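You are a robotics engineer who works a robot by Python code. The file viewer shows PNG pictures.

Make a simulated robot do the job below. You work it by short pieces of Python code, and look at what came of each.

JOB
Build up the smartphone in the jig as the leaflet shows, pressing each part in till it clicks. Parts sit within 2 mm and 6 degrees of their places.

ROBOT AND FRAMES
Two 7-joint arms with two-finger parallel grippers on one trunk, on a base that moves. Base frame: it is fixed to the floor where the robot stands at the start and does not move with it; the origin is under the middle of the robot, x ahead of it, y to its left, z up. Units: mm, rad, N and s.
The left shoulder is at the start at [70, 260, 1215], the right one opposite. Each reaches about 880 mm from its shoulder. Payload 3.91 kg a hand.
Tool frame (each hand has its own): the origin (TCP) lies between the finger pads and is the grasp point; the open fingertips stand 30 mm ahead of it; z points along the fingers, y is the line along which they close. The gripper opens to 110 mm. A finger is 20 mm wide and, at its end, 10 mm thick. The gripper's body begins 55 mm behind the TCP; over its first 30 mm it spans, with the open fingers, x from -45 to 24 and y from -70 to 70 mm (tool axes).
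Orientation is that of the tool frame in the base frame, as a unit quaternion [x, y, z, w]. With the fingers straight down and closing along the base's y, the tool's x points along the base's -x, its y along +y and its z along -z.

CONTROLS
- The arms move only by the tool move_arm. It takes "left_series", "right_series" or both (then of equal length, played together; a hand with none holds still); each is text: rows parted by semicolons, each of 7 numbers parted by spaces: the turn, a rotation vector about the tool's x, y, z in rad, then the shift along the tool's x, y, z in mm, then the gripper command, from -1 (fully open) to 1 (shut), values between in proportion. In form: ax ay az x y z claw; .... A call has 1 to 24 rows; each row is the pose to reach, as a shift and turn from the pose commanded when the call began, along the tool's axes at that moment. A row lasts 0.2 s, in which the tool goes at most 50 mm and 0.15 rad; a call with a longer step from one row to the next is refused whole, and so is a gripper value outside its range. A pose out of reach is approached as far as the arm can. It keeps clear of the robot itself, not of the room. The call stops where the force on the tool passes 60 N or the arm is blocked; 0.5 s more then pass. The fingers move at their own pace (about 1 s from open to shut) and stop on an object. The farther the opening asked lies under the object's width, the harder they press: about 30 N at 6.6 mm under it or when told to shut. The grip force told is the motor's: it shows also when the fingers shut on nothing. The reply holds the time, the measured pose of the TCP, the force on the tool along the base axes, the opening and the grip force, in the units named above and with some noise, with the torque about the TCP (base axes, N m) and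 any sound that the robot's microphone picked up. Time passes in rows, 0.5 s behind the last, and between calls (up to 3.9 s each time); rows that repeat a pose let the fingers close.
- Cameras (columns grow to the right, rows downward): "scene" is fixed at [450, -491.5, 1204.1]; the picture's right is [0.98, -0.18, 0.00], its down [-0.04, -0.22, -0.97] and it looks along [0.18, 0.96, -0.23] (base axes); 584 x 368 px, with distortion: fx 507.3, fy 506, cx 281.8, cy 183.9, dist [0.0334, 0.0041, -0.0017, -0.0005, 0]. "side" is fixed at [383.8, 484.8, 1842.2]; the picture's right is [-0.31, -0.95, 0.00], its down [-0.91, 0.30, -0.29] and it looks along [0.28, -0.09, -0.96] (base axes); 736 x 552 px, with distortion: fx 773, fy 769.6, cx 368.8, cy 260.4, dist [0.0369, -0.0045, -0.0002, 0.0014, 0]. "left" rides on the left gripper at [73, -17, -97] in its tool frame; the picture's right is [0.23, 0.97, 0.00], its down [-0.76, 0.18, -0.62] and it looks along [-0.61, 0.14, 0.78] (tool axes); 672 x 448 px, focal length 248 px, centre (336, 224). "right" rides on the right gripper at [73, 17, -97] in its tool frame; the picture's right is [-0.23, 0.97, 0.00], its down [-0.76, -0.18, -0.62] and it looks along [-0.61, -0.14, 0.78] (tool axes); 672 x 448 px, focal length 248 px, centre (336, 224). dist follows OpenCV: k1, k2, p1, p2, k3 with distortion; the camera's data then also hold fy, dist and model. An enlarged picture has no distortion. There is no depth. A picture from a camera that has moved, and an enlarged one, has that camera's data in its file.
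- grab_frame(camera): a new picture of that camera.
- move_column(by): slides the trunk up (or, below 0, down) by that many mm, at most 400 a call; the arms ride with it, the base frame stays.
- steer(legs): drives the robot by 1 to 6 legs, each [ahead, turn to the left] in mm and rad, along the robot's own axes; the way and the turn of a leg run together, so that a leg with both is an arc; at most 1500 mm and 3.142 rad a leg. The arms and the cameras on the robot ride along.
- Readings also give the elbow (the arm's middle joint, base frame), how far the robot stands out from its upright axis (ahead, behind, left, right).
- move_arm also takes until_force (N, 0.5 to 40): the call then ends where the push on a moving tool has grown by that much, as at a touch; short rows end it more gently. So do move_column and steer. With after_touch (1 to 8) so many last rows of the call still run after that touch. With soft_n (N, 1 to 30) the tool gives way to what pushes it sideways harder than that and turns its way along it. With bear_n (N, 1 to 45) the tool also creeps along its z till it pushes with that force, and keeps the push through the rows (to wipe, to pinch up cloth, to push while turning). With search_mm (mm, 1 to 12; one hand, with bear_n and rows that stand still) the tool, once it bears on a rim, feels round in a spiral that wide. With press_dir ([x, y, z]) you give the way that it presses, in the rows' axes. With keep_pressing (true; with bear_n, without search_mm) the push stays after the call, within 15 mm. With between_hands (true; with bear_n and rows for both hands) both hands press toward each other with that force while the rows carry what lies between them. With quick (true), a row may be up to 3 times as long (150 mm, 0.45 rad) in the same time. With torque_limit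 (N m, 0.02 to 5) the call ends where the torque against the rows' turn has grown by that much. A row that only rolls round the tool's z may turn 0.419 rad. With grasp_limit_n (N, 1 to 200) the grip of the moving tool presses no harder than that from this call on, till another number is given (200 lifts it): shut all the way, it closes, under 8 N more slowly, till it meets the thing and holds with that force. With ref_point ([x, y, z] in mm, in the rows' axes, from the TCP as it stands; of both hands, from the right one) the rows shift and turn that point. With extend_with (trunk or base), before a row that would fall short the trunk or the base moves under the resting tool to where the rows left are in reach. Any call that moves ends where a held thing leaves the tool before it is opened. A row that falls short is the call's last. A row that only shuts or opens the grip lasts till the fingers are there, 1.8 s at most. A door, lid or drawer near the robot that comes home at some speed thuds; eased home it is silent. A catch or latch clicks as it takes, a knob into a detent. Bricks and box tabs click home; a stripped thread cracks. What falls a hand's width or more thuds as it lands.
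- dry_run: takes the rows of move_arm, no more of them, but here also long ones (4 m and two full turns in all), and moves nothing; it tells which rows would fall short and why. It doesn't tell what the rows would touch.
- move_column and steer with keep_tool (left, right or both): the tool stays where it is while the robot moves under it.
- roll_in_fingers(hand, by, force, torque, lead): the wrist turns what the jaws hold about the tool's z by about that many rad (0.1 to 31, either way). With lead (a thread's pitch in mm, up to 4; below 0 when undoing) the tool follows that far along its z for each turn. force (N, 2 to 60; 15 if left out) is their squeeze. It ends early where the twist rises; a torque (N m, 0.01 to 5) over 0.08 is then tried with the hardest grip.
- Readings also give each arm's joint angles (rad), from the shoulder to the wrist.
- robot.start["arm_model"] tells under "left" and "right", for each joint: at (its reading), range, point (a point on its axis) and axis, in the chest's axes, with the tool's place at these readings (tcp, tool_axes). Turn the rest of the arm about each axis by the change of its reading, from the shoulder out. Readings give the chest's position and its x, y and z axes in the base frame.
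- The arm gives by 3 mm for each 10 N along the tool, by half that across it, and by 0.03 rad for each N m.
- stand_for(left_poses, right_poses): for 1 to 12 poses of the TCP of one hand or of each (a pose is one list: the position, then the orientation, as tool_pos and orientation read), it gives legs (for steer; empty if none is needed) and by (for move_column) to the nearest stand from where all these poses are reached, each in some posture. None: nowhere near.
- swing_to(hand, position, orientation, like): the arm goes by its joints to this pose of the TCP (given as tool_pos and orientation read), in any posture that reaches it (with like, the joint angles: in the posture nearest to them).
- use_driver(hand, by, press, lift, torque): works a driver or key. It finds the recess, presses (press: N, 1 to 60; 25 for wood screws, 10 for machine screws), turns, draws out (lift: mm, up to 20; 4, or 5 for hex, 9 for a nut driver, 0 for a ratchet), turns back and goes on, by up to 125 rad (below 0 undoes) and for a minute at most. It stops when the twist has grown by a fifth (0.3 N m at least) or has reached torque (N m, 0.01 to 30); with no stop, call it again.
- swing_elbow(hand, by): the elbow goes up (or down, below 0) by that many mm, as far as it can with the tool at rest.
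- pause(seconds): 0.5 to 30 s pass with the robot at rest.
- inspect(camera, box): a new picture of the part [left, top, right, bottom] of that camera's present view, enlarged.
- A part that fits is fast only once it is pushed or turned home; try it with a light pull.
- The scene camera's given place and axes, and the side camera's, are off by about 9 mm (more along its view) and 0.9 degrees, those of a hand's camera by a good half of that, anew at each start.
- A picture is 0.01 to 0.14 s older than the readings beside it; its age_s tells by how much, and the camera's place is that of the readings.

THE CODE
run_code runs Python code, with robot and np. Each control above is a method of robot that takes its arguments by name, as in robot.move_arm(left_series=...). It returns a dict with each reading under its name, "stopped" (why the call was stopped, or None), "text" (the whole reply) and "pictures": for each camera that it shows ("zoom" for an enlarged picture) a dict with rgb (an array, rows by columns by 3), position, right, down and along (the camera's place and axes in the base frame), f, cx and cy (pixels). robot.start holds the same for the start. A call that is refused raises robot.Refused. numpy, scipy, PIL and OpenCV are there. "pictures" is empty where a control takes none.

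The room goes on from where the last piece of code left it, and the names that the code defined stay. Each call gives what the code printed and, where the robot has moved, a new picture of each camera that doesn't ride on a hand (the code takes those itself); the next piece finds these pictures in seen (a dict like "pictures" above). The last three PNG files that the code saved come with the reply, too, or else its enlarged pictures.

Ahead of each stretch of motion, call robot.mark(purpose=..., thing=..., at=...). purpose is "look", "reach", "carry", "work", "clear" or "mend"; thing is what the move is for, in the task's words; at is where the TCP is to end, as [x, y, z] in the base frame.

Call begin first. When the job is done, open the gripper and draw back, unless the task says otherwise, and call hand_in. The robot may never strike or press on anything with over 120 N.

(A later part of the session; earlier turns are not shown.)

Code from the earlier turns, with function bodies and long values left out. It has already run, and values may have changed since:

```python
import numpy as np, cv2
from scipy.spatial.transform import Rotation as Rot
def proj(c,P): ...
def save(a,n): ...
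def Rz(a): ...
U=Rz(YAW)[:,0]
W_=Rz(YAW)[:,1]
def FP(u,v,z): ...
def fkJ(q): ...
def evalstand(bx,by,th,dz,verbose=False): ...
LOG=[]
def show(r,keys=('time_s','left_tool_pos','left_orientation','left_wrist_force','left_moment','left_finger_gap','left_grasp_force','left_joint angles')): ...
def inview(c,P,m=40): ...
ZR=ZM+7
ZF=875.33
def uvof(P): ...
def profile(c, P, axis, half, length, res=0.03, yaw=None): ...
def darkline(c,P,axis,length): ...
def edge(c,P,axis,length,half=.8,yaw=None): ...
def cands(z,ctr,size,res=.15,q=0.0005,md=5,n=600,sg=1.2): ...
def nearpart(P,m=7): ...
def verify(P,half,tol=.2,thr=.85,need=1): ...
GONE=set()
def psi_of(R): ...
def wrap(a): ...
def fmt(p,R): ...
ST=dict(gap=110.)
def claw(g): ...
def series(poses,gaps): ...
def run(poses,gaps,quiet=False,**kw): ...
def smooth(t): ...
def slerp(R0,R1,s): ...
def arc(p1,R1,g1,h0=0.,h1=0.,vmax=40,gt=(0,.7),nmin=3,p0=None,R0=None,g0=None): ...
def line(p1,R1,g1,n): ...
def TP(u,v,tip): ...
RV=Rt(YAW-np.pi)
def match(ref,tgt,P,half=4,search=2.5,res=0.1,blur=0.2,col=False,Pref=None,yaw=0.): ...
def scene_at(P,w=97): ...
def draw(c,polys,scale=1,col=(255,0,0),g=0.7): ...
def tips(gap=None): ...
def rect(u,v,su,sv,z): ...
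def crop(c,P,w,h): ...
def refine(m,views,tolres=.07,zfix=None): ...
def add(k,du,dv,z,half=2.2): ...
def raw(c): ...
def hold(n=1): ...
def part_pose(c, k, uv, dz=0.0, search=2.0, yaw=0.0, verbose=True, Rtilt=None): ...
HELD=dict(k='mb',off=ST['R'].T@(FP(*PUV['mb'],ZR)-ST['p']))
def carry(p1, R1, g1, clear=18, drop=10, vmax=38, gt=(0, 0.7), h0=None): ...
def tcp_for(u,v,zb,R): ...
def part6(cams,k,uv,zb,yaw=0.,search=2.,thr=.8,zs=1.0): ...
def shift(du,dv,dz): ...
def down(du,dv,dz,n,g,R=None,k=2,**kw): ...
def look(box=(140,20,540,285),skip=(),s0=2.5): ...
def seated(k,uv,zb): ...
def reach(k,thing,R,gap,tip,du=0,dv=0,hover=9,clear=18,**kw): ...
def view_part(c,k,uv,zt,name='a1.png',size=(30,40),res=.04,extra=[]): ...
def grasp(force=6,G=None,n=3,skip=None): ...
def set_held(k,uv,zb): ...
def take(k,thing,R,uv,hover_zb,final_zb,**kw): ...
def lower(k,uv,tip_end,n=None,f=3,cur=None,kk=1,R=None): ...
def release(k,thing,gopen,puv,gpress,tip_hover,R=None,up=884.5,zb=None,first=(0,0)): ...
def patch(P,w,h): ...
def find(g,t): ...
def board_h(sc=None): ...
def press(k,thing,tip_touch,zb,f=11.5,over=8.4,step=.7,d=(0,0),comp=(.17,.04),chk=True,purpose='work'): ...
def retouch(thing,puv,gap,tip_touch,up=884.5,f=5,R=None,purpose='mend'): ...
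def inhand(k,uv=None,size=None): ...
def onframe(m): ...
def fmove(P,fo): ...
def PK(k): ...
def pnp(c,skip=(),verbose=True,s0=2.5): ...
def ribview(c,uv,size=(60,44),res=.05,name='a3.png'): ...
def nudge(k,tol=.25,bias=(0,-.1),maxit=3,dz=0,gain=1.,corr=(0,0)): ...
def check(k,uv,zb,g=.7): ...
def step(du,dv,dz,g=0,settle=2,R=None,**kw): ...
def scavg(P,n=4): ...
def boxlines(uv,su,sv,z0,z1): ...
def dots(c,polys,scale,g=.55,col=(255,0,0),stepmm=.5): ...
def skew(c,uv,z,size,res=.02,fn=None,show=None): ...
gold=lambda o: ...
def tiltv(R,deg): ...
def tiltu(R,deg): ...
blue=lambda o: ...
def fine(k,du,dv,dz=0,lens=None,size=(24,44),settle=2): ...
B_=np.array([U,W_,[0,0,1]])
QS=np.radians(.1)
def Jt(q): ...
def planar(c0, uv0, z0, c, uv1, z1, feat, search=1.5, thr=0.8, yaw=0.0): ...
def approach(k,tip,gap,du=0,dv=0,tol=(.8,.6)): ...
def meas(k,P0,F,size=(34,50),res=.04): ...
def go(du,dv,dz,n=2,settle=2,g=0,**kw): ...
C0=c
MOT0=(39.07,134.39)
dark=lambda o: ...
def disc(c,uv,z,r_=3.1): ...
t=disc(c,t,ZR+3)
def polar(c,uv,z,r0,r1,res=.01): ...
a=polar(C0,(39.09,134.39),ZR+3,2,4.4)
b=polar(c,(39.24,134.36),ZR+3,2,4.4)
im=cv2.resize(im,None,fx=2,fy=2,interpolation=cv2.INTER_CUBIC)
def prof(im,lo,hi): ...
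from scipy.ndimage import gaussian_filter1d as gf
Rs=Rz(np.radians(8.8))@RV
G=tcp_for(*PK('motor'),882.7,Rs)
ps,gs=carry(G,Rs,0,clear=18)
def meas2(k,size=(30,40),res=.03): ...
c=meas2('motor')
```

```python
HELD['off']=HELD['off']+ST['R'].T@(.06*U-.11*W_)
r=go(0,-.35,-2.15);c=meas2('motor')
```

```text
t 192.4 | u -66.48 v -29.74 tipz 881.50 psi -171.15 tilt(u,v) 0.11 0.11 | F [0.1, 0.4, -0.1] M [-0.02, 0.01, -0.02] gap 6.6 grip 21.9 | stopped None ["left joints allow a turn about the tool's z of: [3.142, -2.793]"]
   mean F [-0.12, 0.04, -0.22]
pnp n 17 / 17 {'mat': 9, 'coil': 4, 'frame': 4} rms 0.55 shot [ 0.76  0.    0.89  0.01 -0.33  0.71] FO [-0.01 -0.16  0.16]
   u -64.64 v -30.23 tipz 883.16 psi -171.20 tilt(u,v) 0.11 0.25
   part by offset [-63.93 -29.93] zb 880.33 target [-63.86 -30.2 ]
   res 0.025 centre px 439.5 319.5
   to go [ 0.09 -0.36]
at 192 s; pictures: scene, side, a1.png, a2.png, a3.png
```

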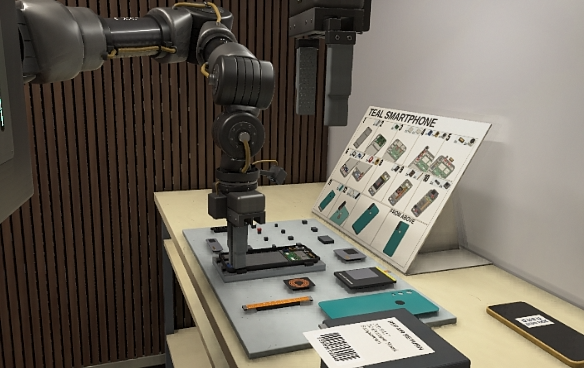

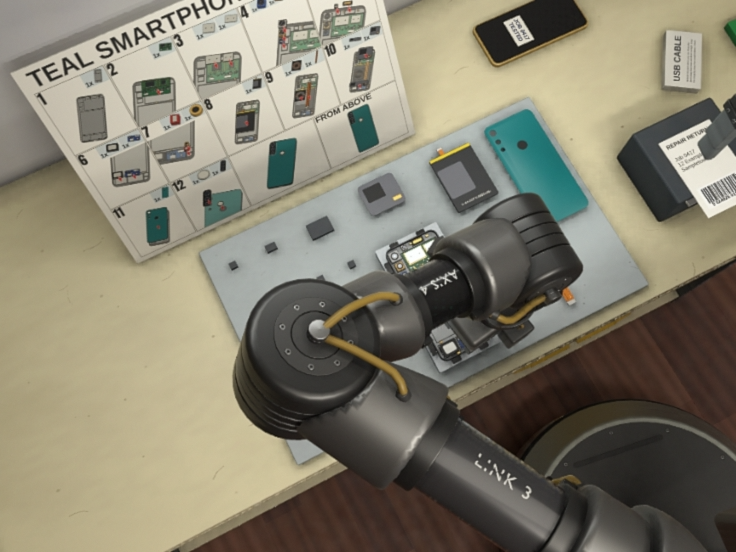

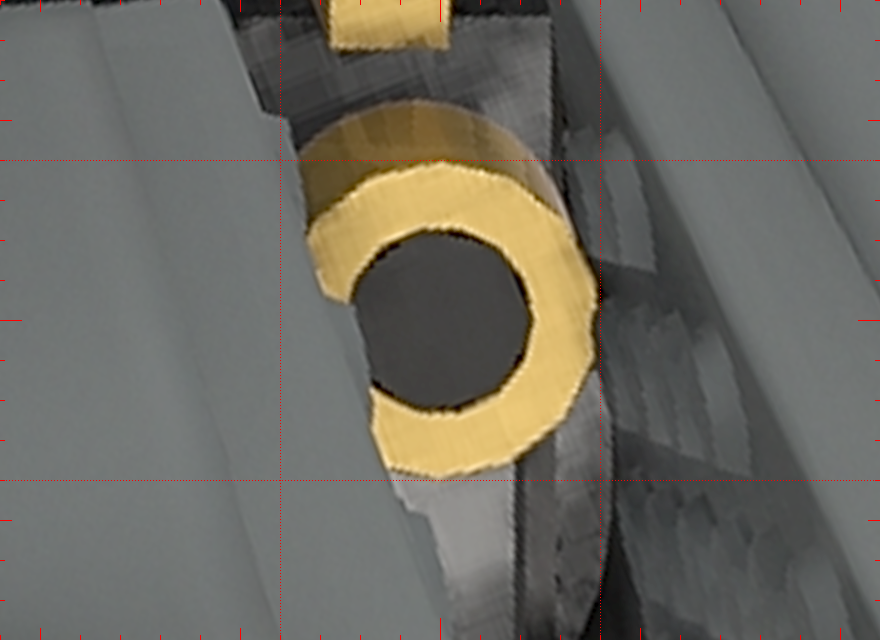

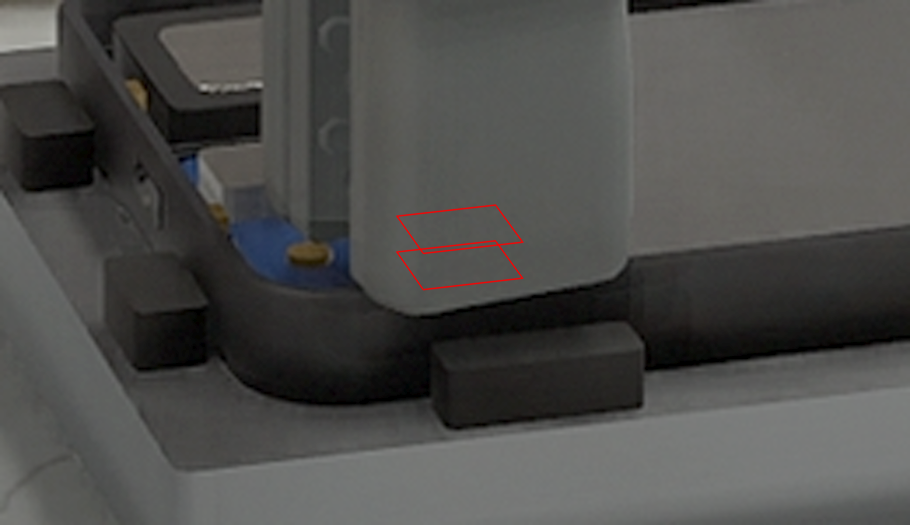

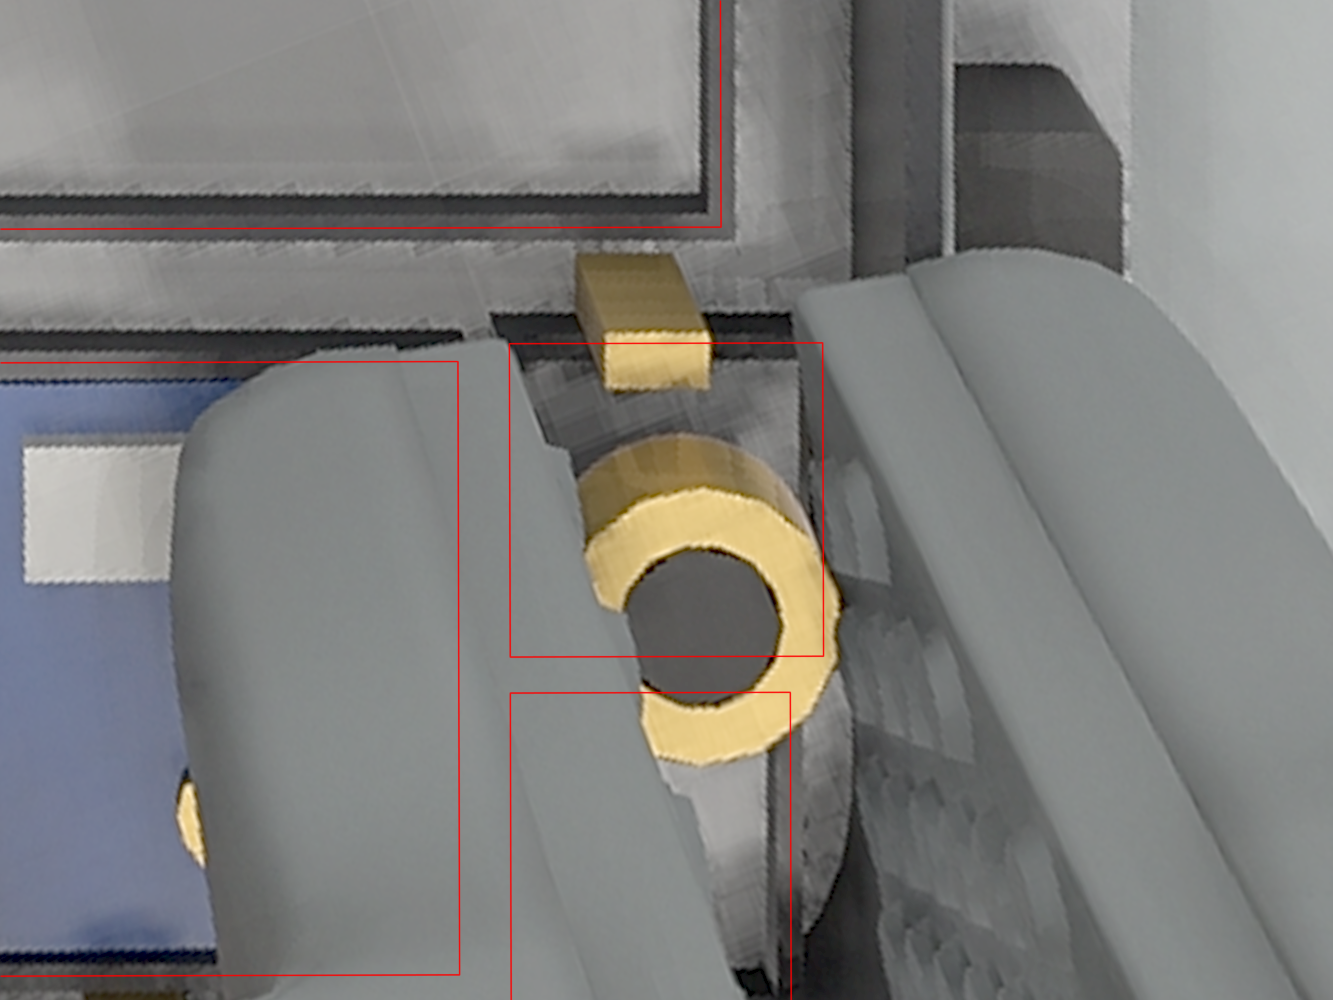

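```python
r=go(0,-.25,0,n=1);c=meas2('motor')
```

```text
t 193.1 | u -66.62 v -30.02 tipz 881.60 psi -171.15 tilt(u,v) 0.11 0.11 | F [0.2, -0.6, -0.2] M [-0.02, 0.0, 0.01] gap 6.6 grip 21.6 | stopped None ["left joints allow a turn about the tool's z of: [3.142, -2.793]"]
   mean F [-0.07, 0.04, -0.12]
pnp n 17 / 17 {'mat': 9, 'coil': 4, 'frame': 4} rms 0.83 shot [ 0.31  0.12 -0.8  -0.31 -0.44  1.25] FO [-0.04 -0.17  0.14]
   u -64.83 v -30.98 tipz 882.98 psi -171.12 tilt(u,v) 0.22 0.19
   part by offset [-64.06 -30.71] zb 880.15 target [-63.84 -30.29]
   res 0.025 centre px 439.5 319.5
   to go [0.17 0.43]
at 193 s; pictures: scene, side, a1.png, a2.png, a3.png
```

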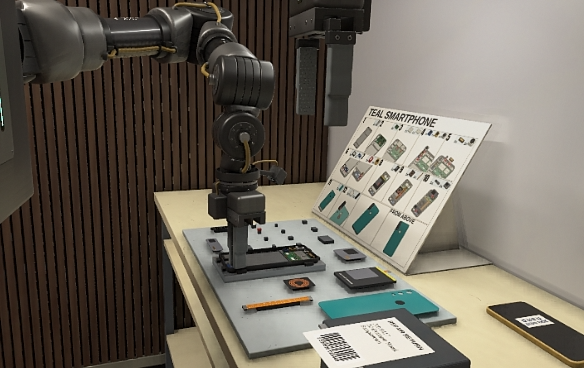

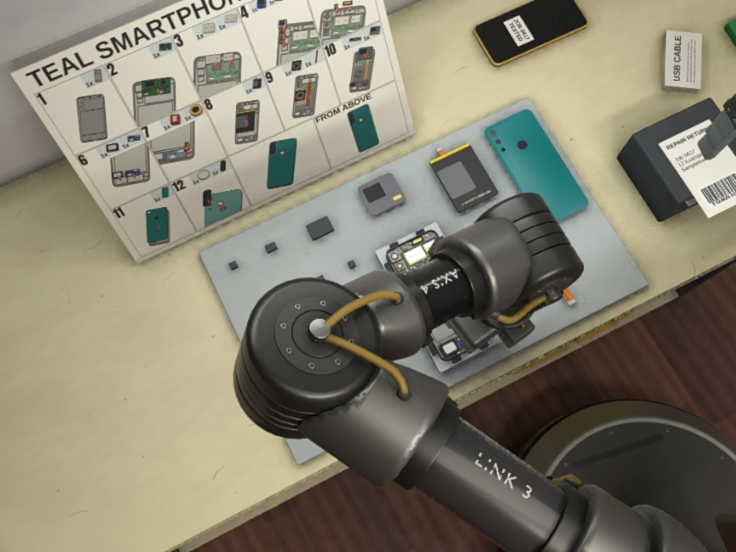

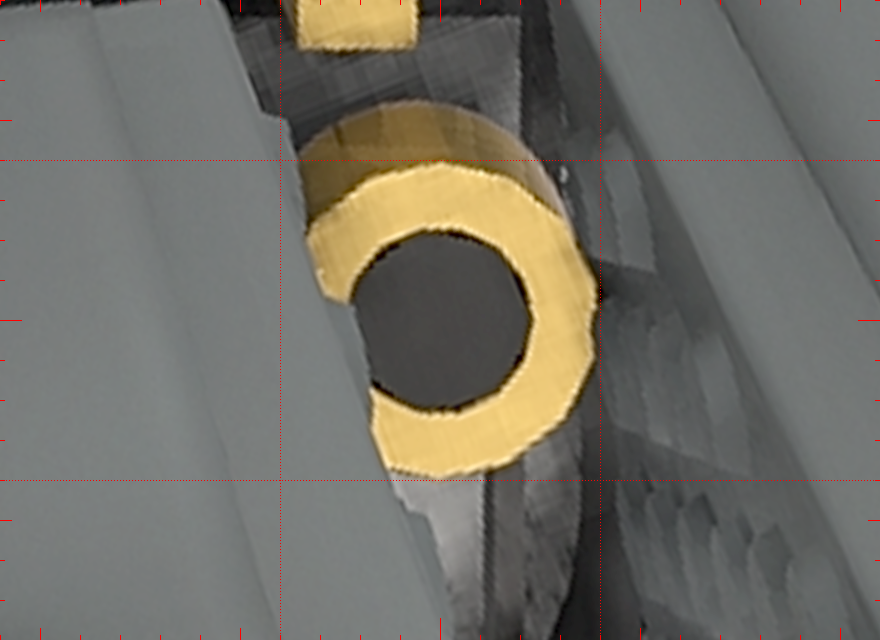

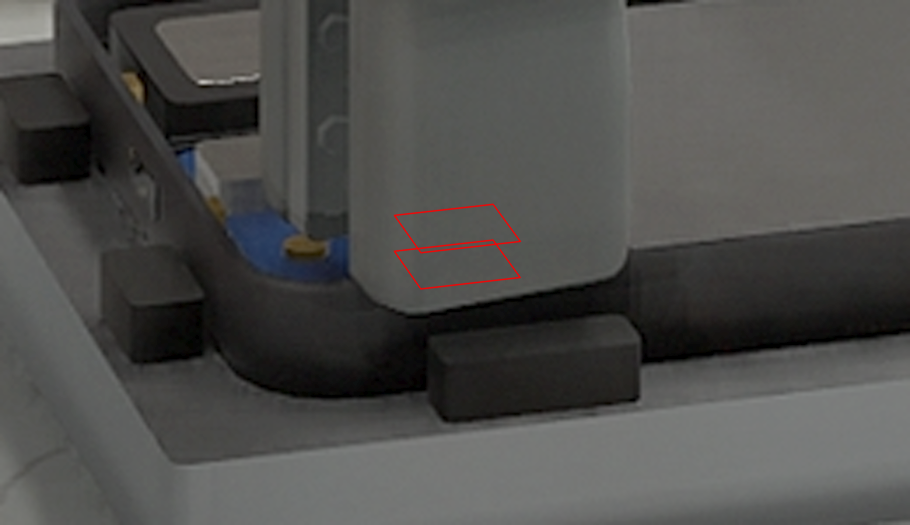

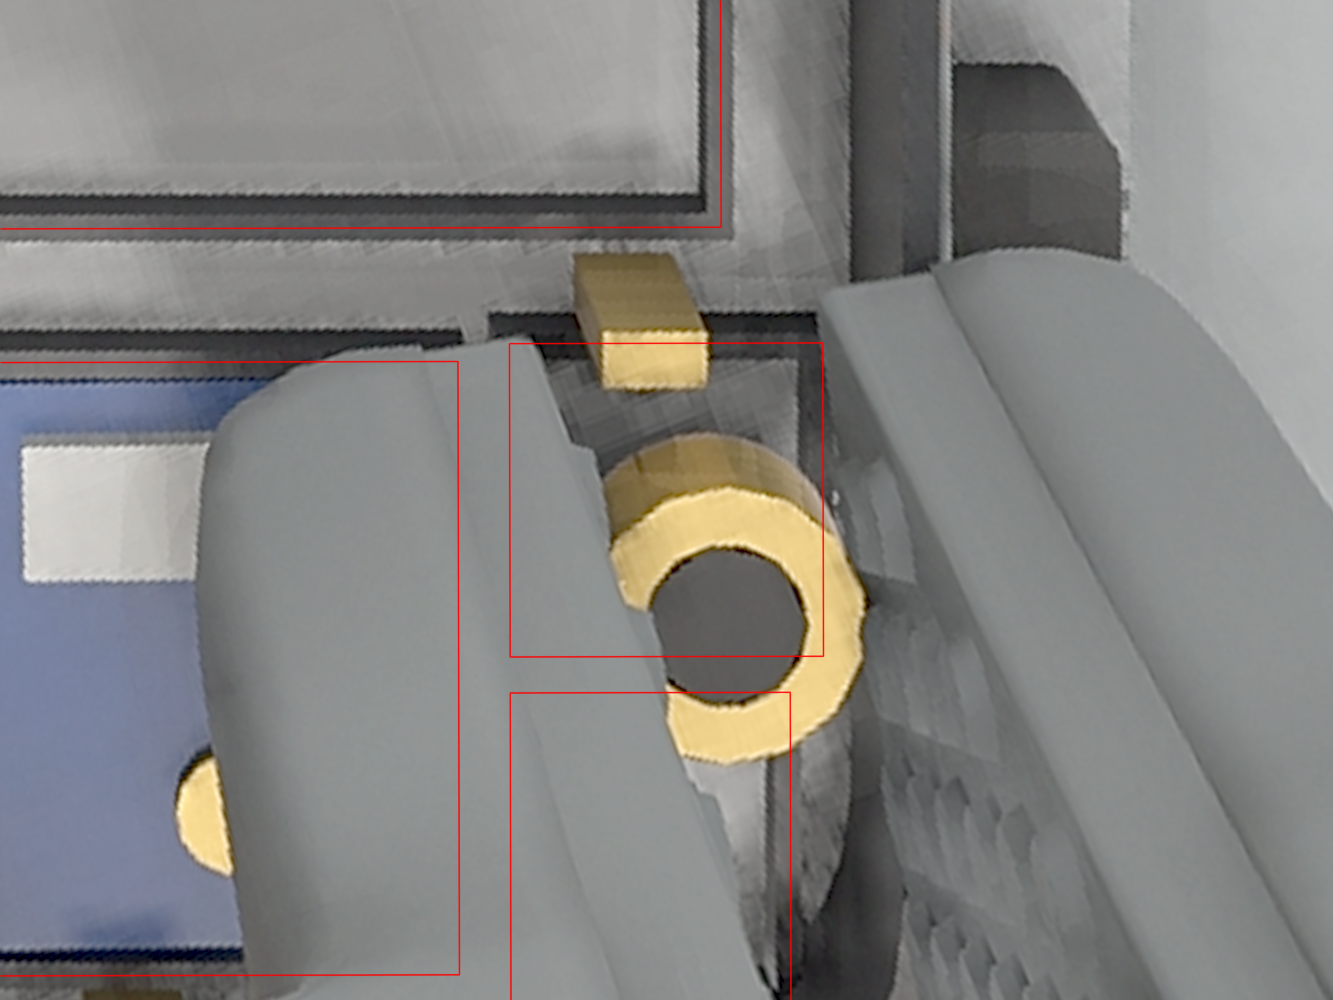

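```python
import itertools
COMB=np.array(list(itertools.product(range(-2,3),repeat=7)))
def lattice(du,dv,dz,wz=.5,show=4):
    q=np.array(LOG[-1]['left_joint angles']);p_,R_,J,pt=fkJ(q);n=np.linalg.svd(J)[2][-1]
    Pb=ST['Pb']-ST['p'];Jw=J[3:]/200;Jp=J[:3]+np.cross(Jw.T,Pb).T
    D=COMB@(B_@Jp).T*QS;Wd=np.degrees(COMB@Jw.T*QS);nul=np.abs(COMB@n)
    cost=((D-[du,dv,dz])**2*[1,1,wz**2]).sum(1)+.12*nul**2+.15*(Wd**2).sum(1)+.012*(COMB**2).sum(1)
    o=np.argsort(cost)[:show]
    for i in o: print(COMB[i],np.round(D[i],2),'rot',np.round(Wd[i],2),'null %.2f'%nul[i],'cost %.3f'%cost[i])
    dq=COMB[o[0]]*QS;return J[:3]@dq,Jw@dq,COMB[o[0]]
def lstep(du,dv,dz,g=0,**kw):
    dp,dw,cb=lattice(du,dv,dz,**kw);q0=np.round(np.array(LOG[-1]['left_joint angles'])/QS)
    R=Rot.from_rotvec(dw).as_matrix()@ST['R'];p=ST['p']+dp
    r=run([(p,R)]*3,[g]*3);print('   asked',cb,'got',(np.round(np.array(r['left_joint angles'])/QS)-q0).astype(int),'mean F',r.get('left_mean force'));return r
print(np.round(np.array(LOG[-1]['left_joint angles'])/QS)-np.round(np.array(LOG[-2]['left_joint angles'])/QS))
r=lstep(.08,.45,.1);c=meas2('motor')
```

```text
[ 0. -1.  0.  0.  0.  0.  2.]
[0 1 0 0 0 0 0] [ 0.02  0.45 -0.01] rot [-0.02 -0.    0.1 ] null 0.16 cost 0.023
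[ 0  1  0  0  0  0 -1] [ 0.02  0.45 -0.01] rot [-0.02  0.   -0.  ] null 0.17 cost 0.034
[0 1 0 0 0 0 1] [ 0.02  0.46 -0.01] rot [-0.02 -0.    0.2 ] null 0.15 cost 0.039
[ 0  0  0  0 -1  0  0] [0.02 0.52 0.  ] rot [ 0.1   0.01 -0.01] null 0.53 cost 0.059
t 193.8 | u -64.39 v -27.45 tipz 880.40 psi -171.27 tilt(u,v) 0.11 0.11 | F [-0.2, 0.1, 1.1] M [0.02, -0.03, 0.01] gap 6.6 grip 21.7 | stopped None ["left joints allow a turn about the tool's z of: [3.142, -2.793]"]
   asked [0 1 0 0 0 0 0] got [ 0  2  0 -1  0  0 -3] mean F [-0.35, 0.23, 0.72]
pnp n 17 / 17 {'mat': 9, 'coil': 4, 'frame': 4} rms 0.68 shot [ 1.39  0.87  0.51  0.28 -0.04  2.32] FO [-0.03 -0.2   0.13]
   u -64.47 v -30.00 tipz 882.91 psi -171.19 tilt(u,v) 0.19 0.17
   part by offset [-63.72 -29.74] zb 880.08 target [-63.89 -30.28]
   res 0.025 centre px 439.5 319.5
   to go [-0.17 -0.55]
at 194 s; pictures: scene, side, a1.png, a2.png, a3.png
```

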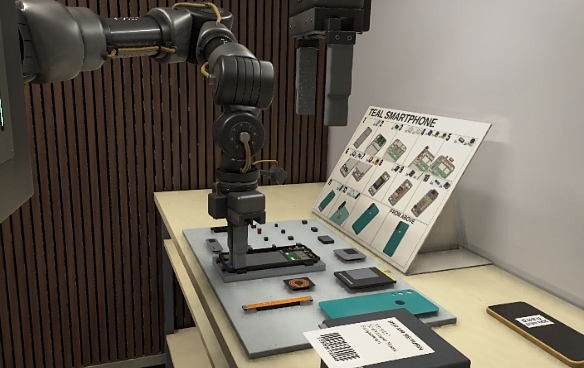

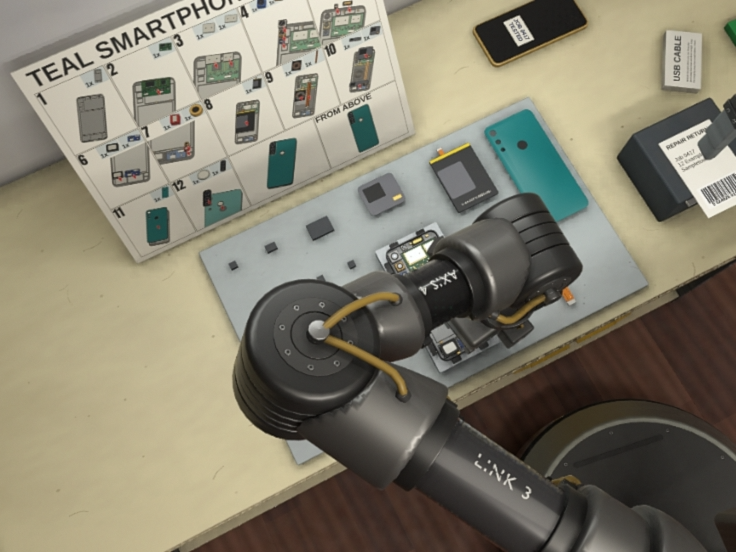

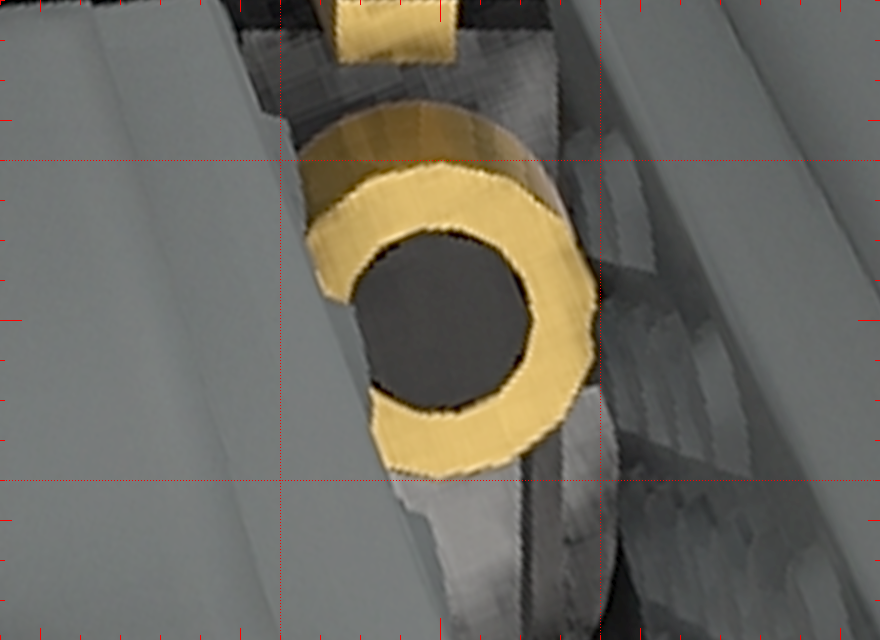

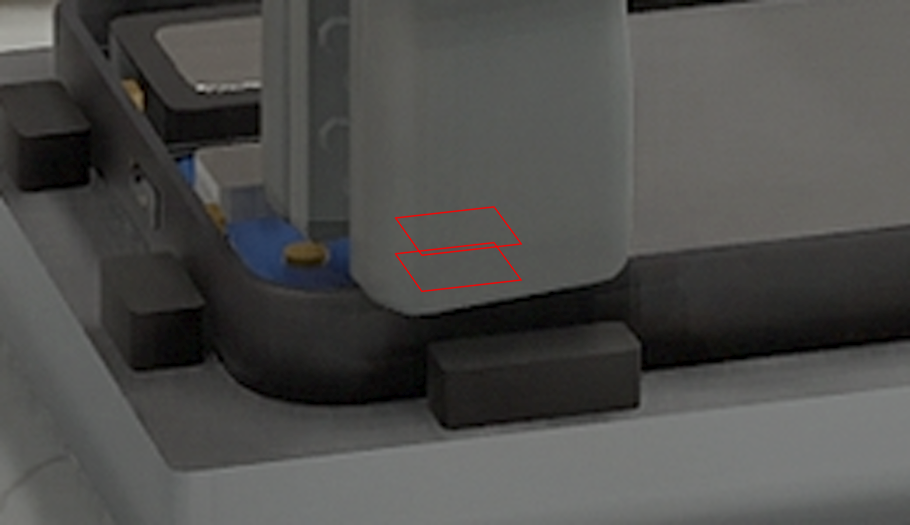

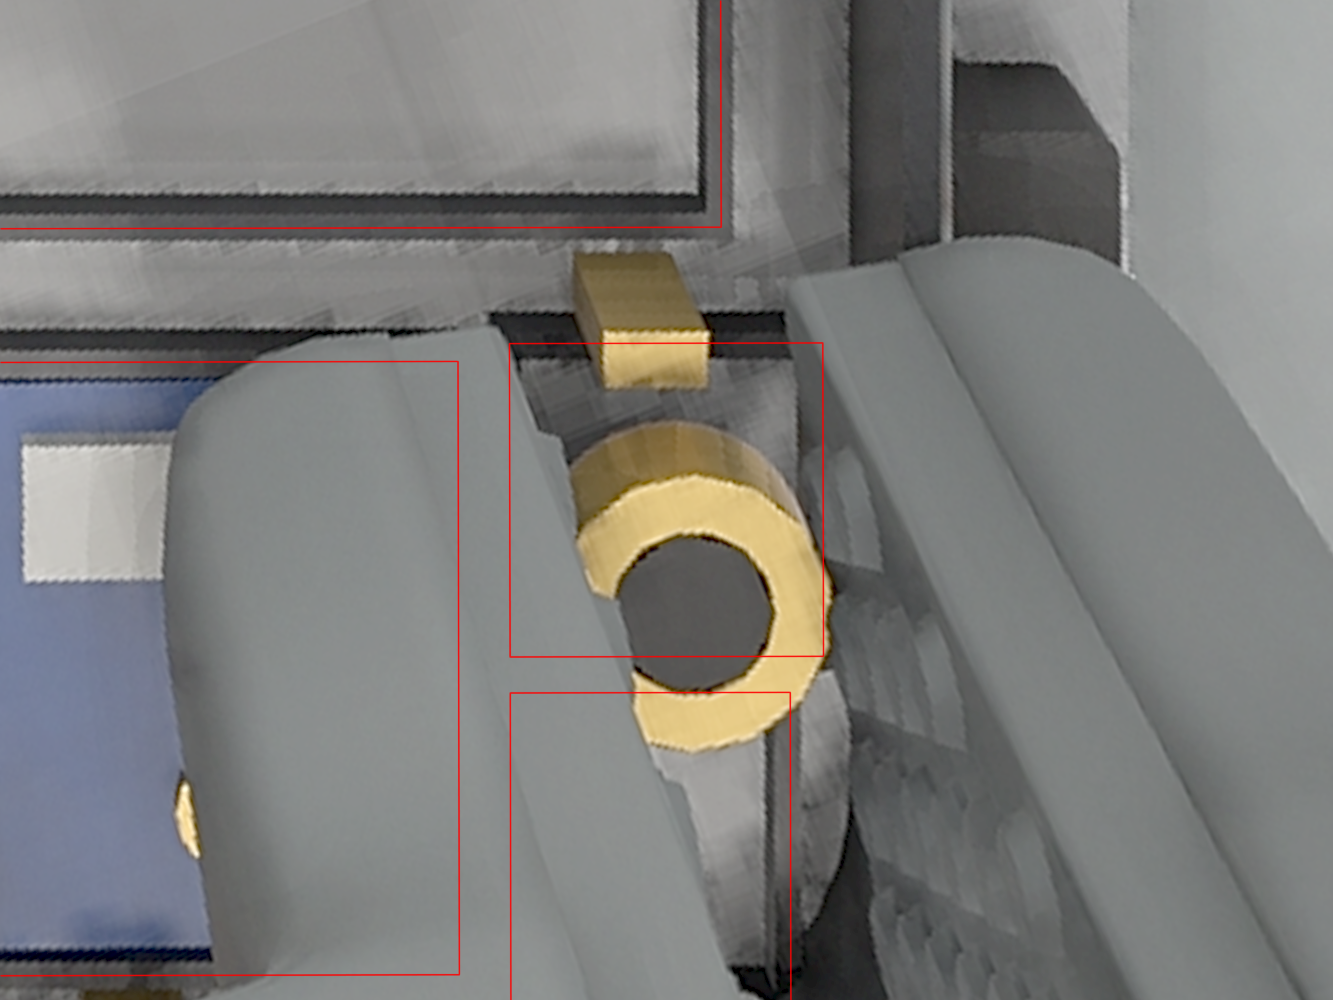

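```python
r=go(-.15,-.13,0,n=1);c=meas2('motor')
```

```text
t 194.5 | u -64.88 v -29.90 tipz 882.40 psi -171.15 tilt(u,v) 0.11 0.11 | F [0.4, 0.1, 0.4] M [0.0, 0.0, -0.02] gap 6.6 grip 21.4 | stopped None ["left joints allow a turn about the tool's z of: [3.142, -2.793]"]
   mean F [0.33, 0.02, 0.64]
pnp n 18 / 18 {'mat': 10, 'coil': 4, 'frame': 4} rms 0.70 shot [ 1.17 -0.24 -0.85 -0.42  0.9   2.02] FO [-0.03 -0.23  0.12]
   u -64.62 v -30.77 tipz 882.93 psi -171.14 tilt(u,v) 0.16 0.19
   part by offset [-63.88 -30.51] zb 880.10 target [-63.89 -30.29]
   res 0.025 centre px 439.5 319.5
   to go [-0.01  0.2 ]
at 195 s; pictures: scene, side, a1.png, a2.png, a3.png
```

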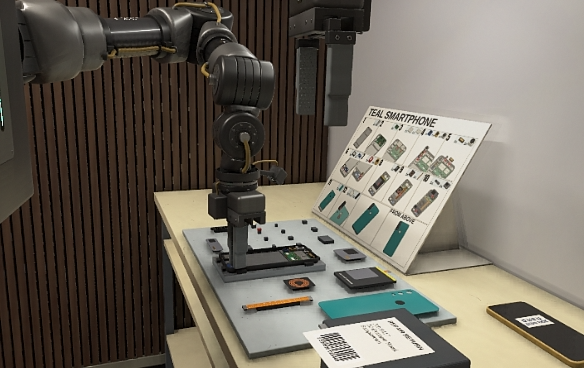

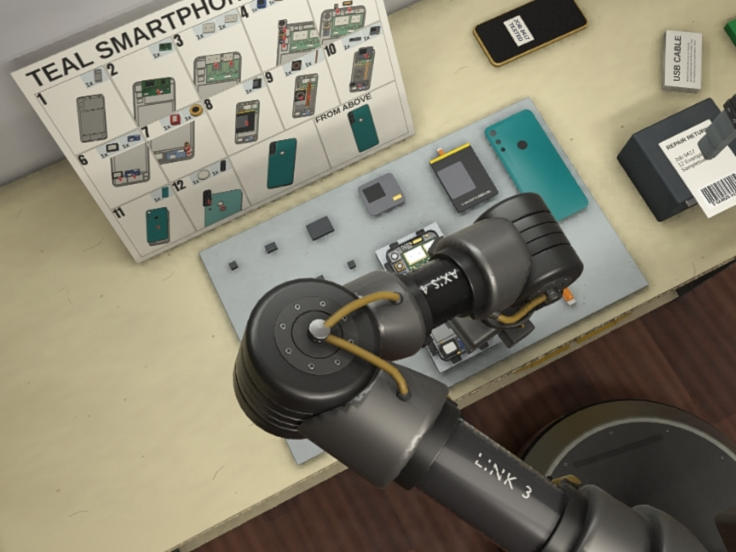

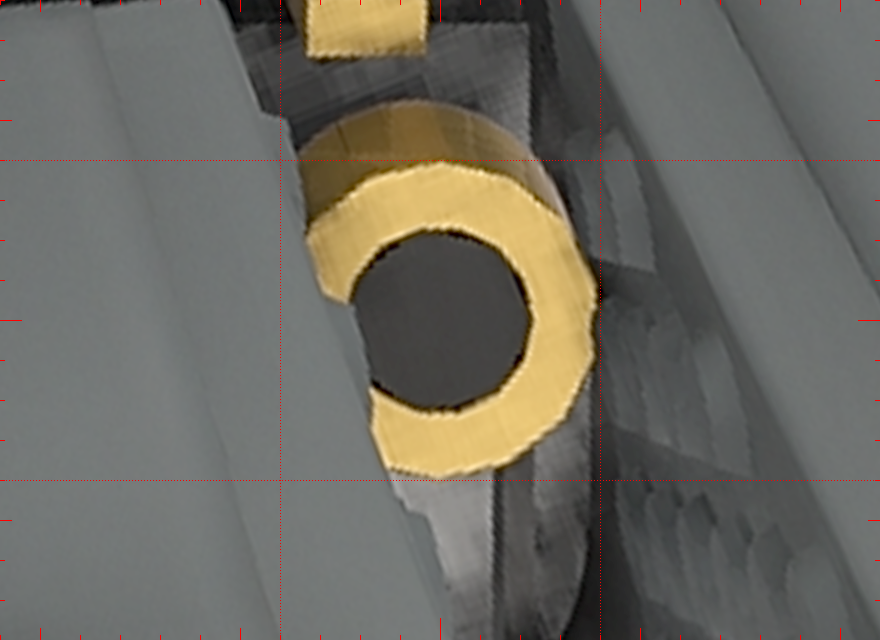

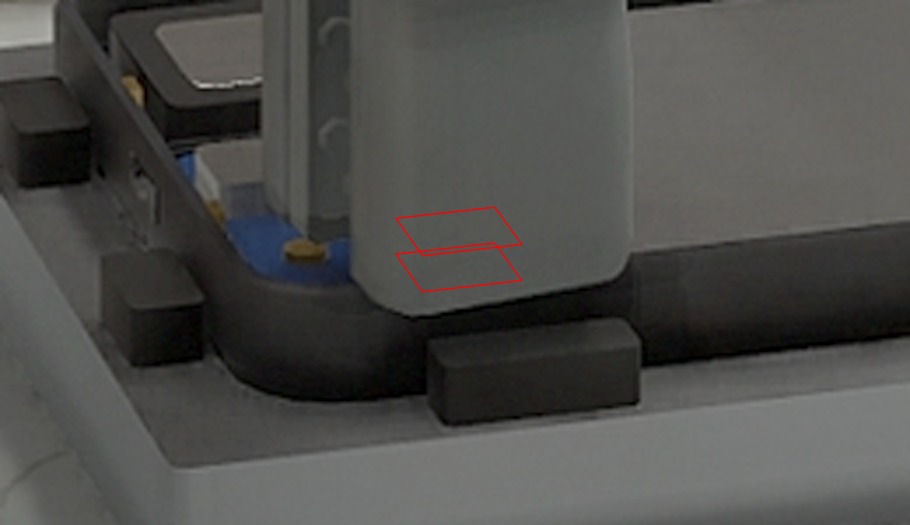

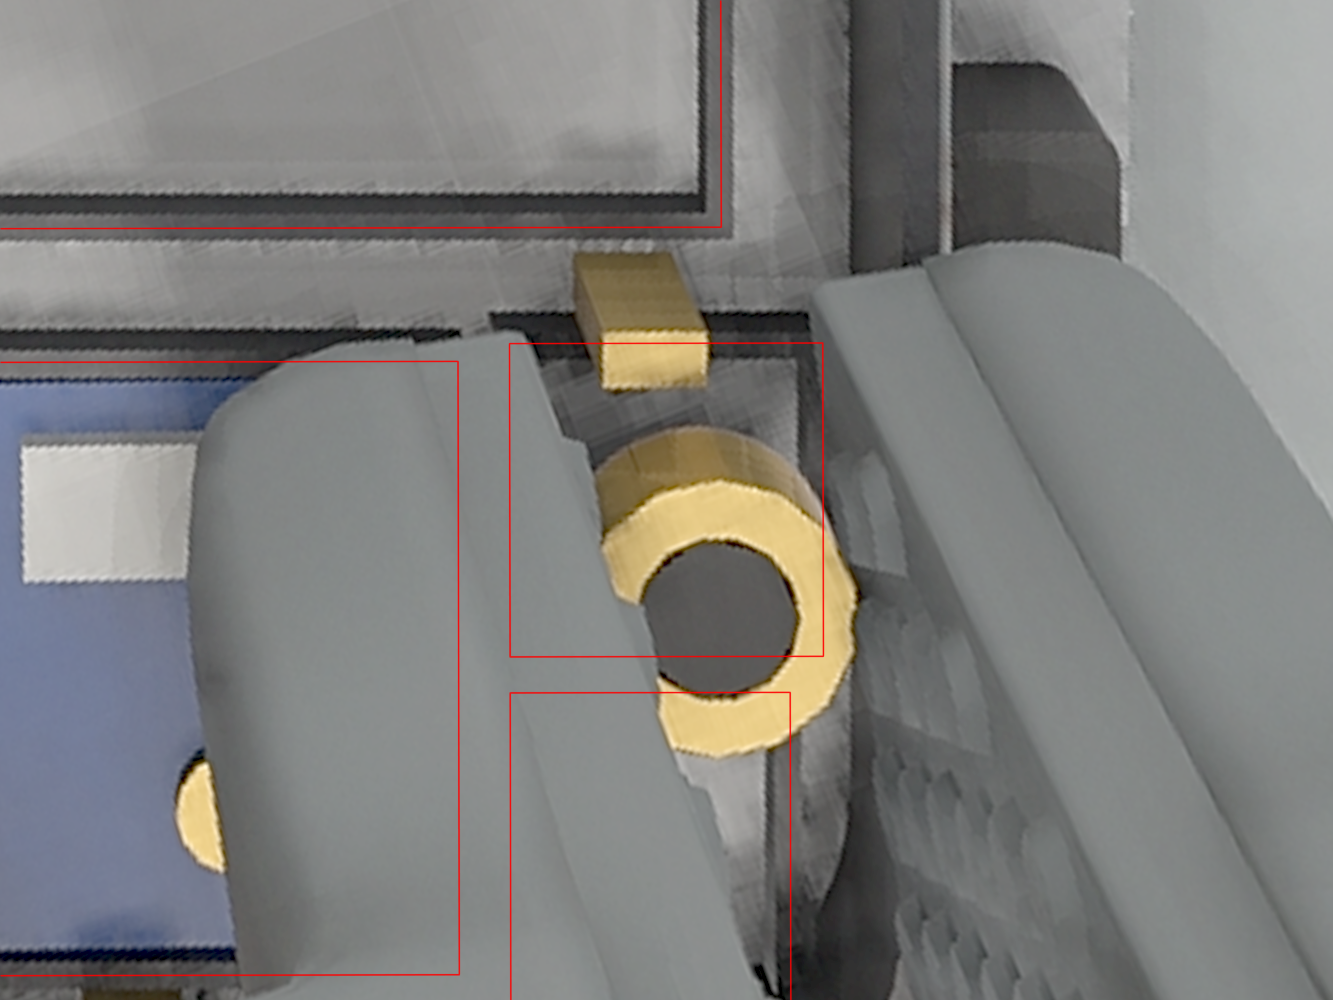

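```python
robot.mark(purpose='clear',thing='vibration motor',at=[float(x) for x in ST['p']+[0,0,1]])
r=run(hold(1),[11.5],grasp_limit_n=8)
c=check('motor',None,ZF+1.4)
print(disc(c,PK('motor'),ZF+4.4),PK('motor'))
save(ribview(c,PK('motor'),(30,40),.03,None),'a3.png')
```

```text
t 195.1 | u -64.87 v -29.80 tipz 882.40 psi -171.15 tilt(u,v) 0.11 0.11 | F [-0.8, -0.3, 0.0] M [0.03, -0.01, -0.02] gap 11.7 grip 0.1 | stopped None ["left joints allow a turn about the tool's z of: [3.142, -2.793]"]
pnp n 18 / 18 {'mat': 8, 'coil': 4, 'frame': 6} rms 0.62 shot [ 1.12 -0.22 -1.12 -0.42  0.84  1.97] FO [-0.03 -0.3   0.13]
   u -64.57 v -30.63 tipz 882.93 psi -171.18 tilt(u,v) 0.13 0.17
centre [-63.66 -30.37] yaw by edges along u -0.47, by edges along v -0.56 area 17.0
[-63.66 -30.37] [-63.88 -30.4 ]
at 195 s; pictures: scene, side, a1.png, a2.png, a3.png
```

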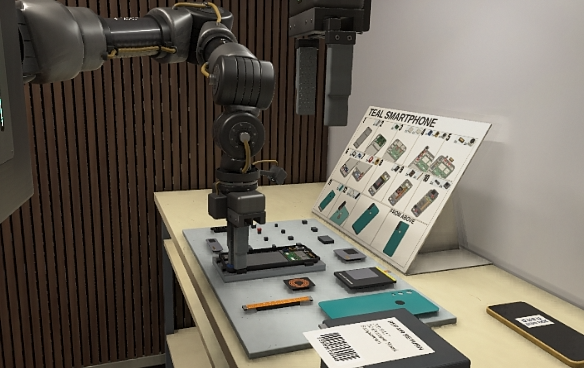

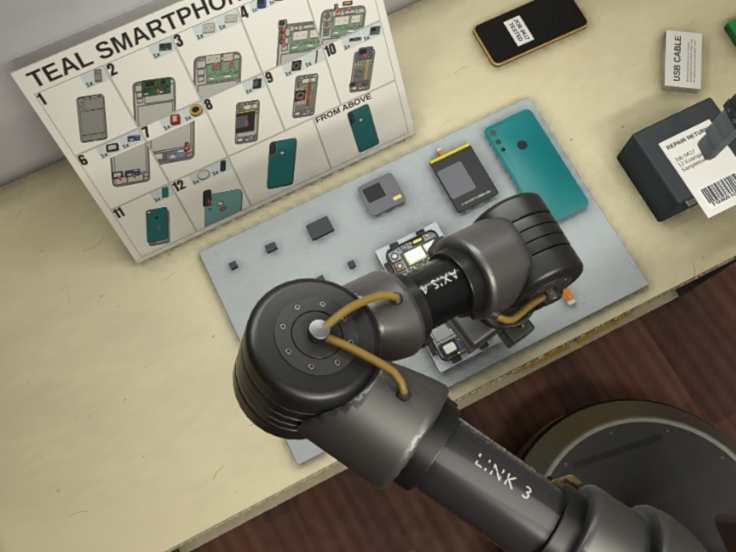

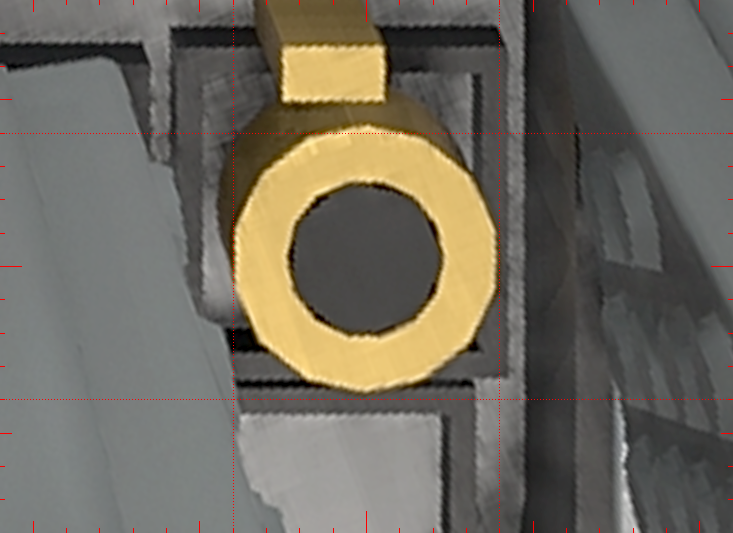

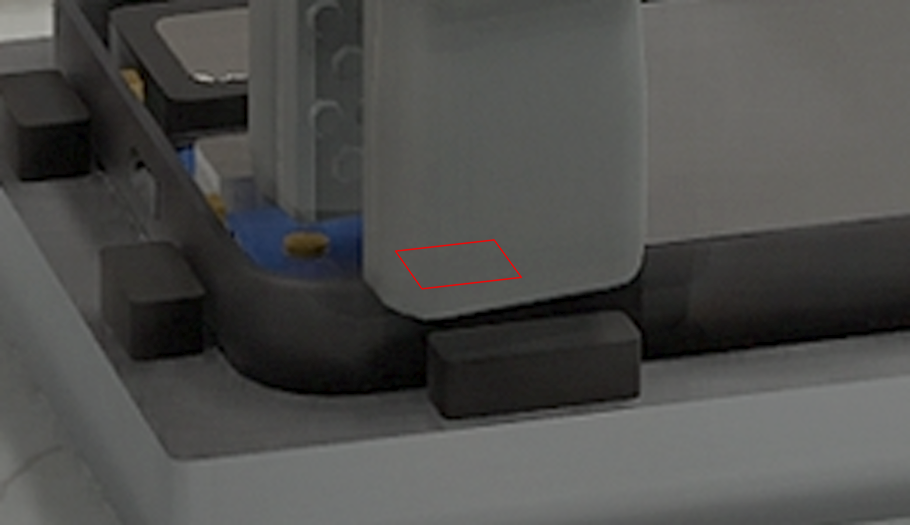

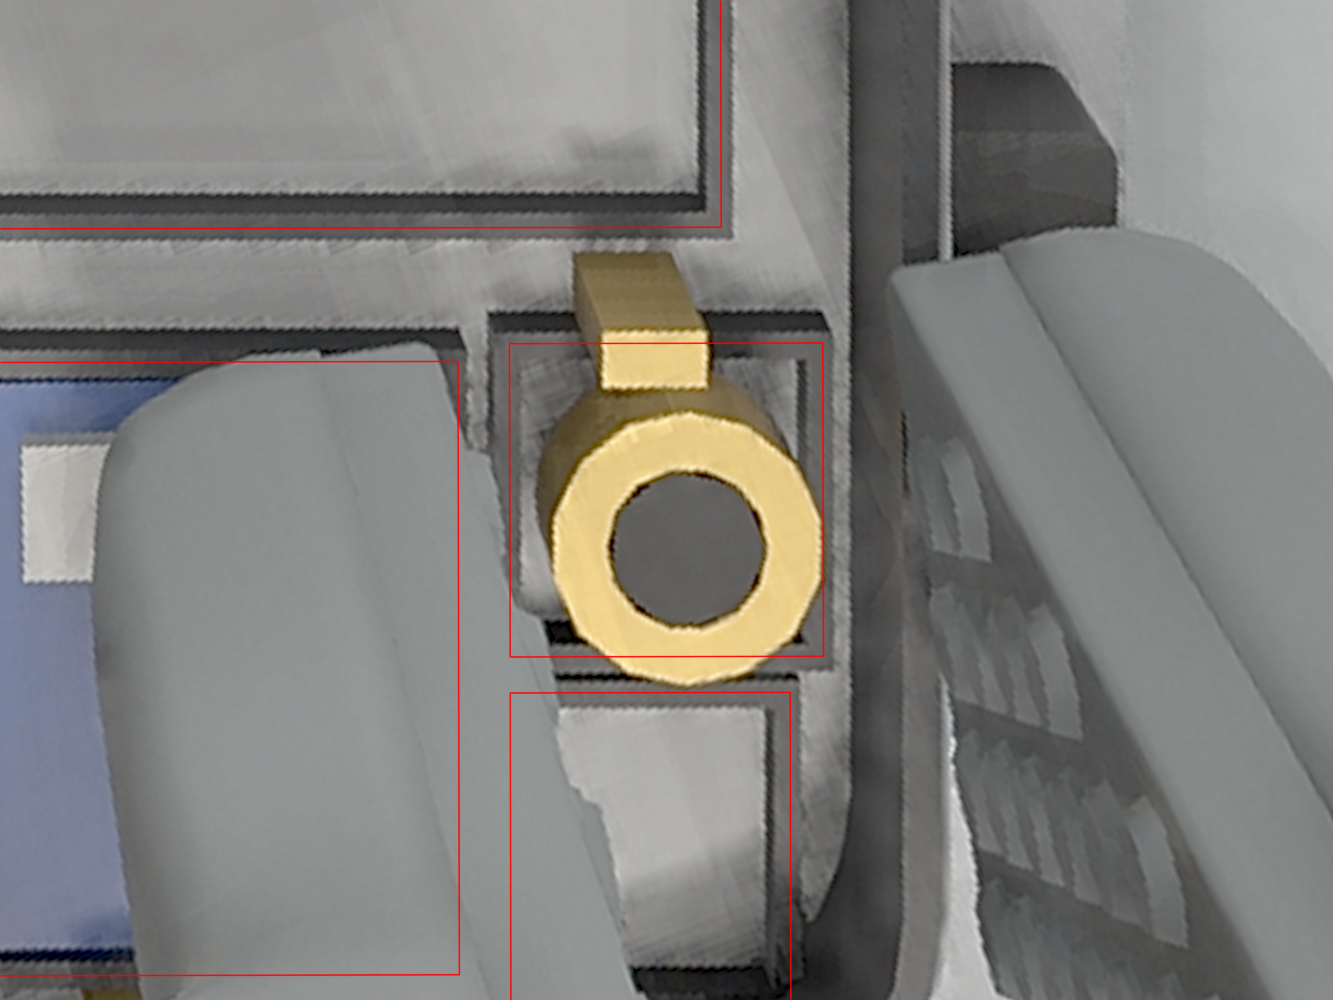

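```python
R0=ST['R'];G=TP(-69.3,-24.8,884.0)
robot.mark(purpose='work',thing='vibration motor',at=[float(x) for x in TP(-69.3,-24.8,879.8)])
p1=shift(-.3,.4,1.6)
ps,gs=arc(G,RV,1,1,1.5,vmax=6,nmin=3,p0=p1,gt=(0,.5))
r=run([(p1,R0)]+ps+[ps[-1]],[11]+gs+[1],grasp_limit_n=200);c=look()
save(view_part(c,'motor',PK('motor'),880.5,None,(30,40),.04),'a3.png')
d=np.array([-69.3,-24.8])-uvof(ST['p']);print(d);d=np.where(np.abs(d)>.55,d*.6,0)
c=press('motor','vibration motor',881.15,ZF,f=9,over=7.5,d=d,comp=(-.03,.0))
```

```text
t 196.5 | u -68.50 v -24.05 tipz 884.40 psi -179.81 tilt(u,v) 0.12 0.11 | F [-0.1, 0.0, -0.3] M [0.02, 0.02, 0.01] gap 0.0 grip 24.2 | stopped None ["left joints allow a turn about the tool's z of: [2.967, -2.967]"]
Traceback (most recent call last):
  File "code75", line 23, in pnp
    sol=least_squares(f,x,args=(sc,),x_scale=[.001]*3+[1]*5+[.01]);x=sol.x
  File "code75", line 20, in f
    e=err(x);n=np.linalg.norm(e,axis=1,keepdims=True)+1e-9
  File "code75", line 18, in err
    def err(x): return proj(corrected(c,None,x[:6]),np.where(fr[:,None],fmove(P3,x[6:]),P3))-UV
                                                                        ~~~~~^^^^^^^^^^
  File "code75", line 5, in fmove
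    P=np.atleast_2d(P);c0=FP(0,0,0);return (P-c0)@Rz(fo[2]).T+c0+fo[0]*U+fo[1]*W_
                                            ~^~~
ValueError: operands could not be broadcast together with shapes (1,0) (3,)
at 197 s; pictures: scene, side, 2609_zoom.png, 2610_zoom.png, 2611_zoom.png
```

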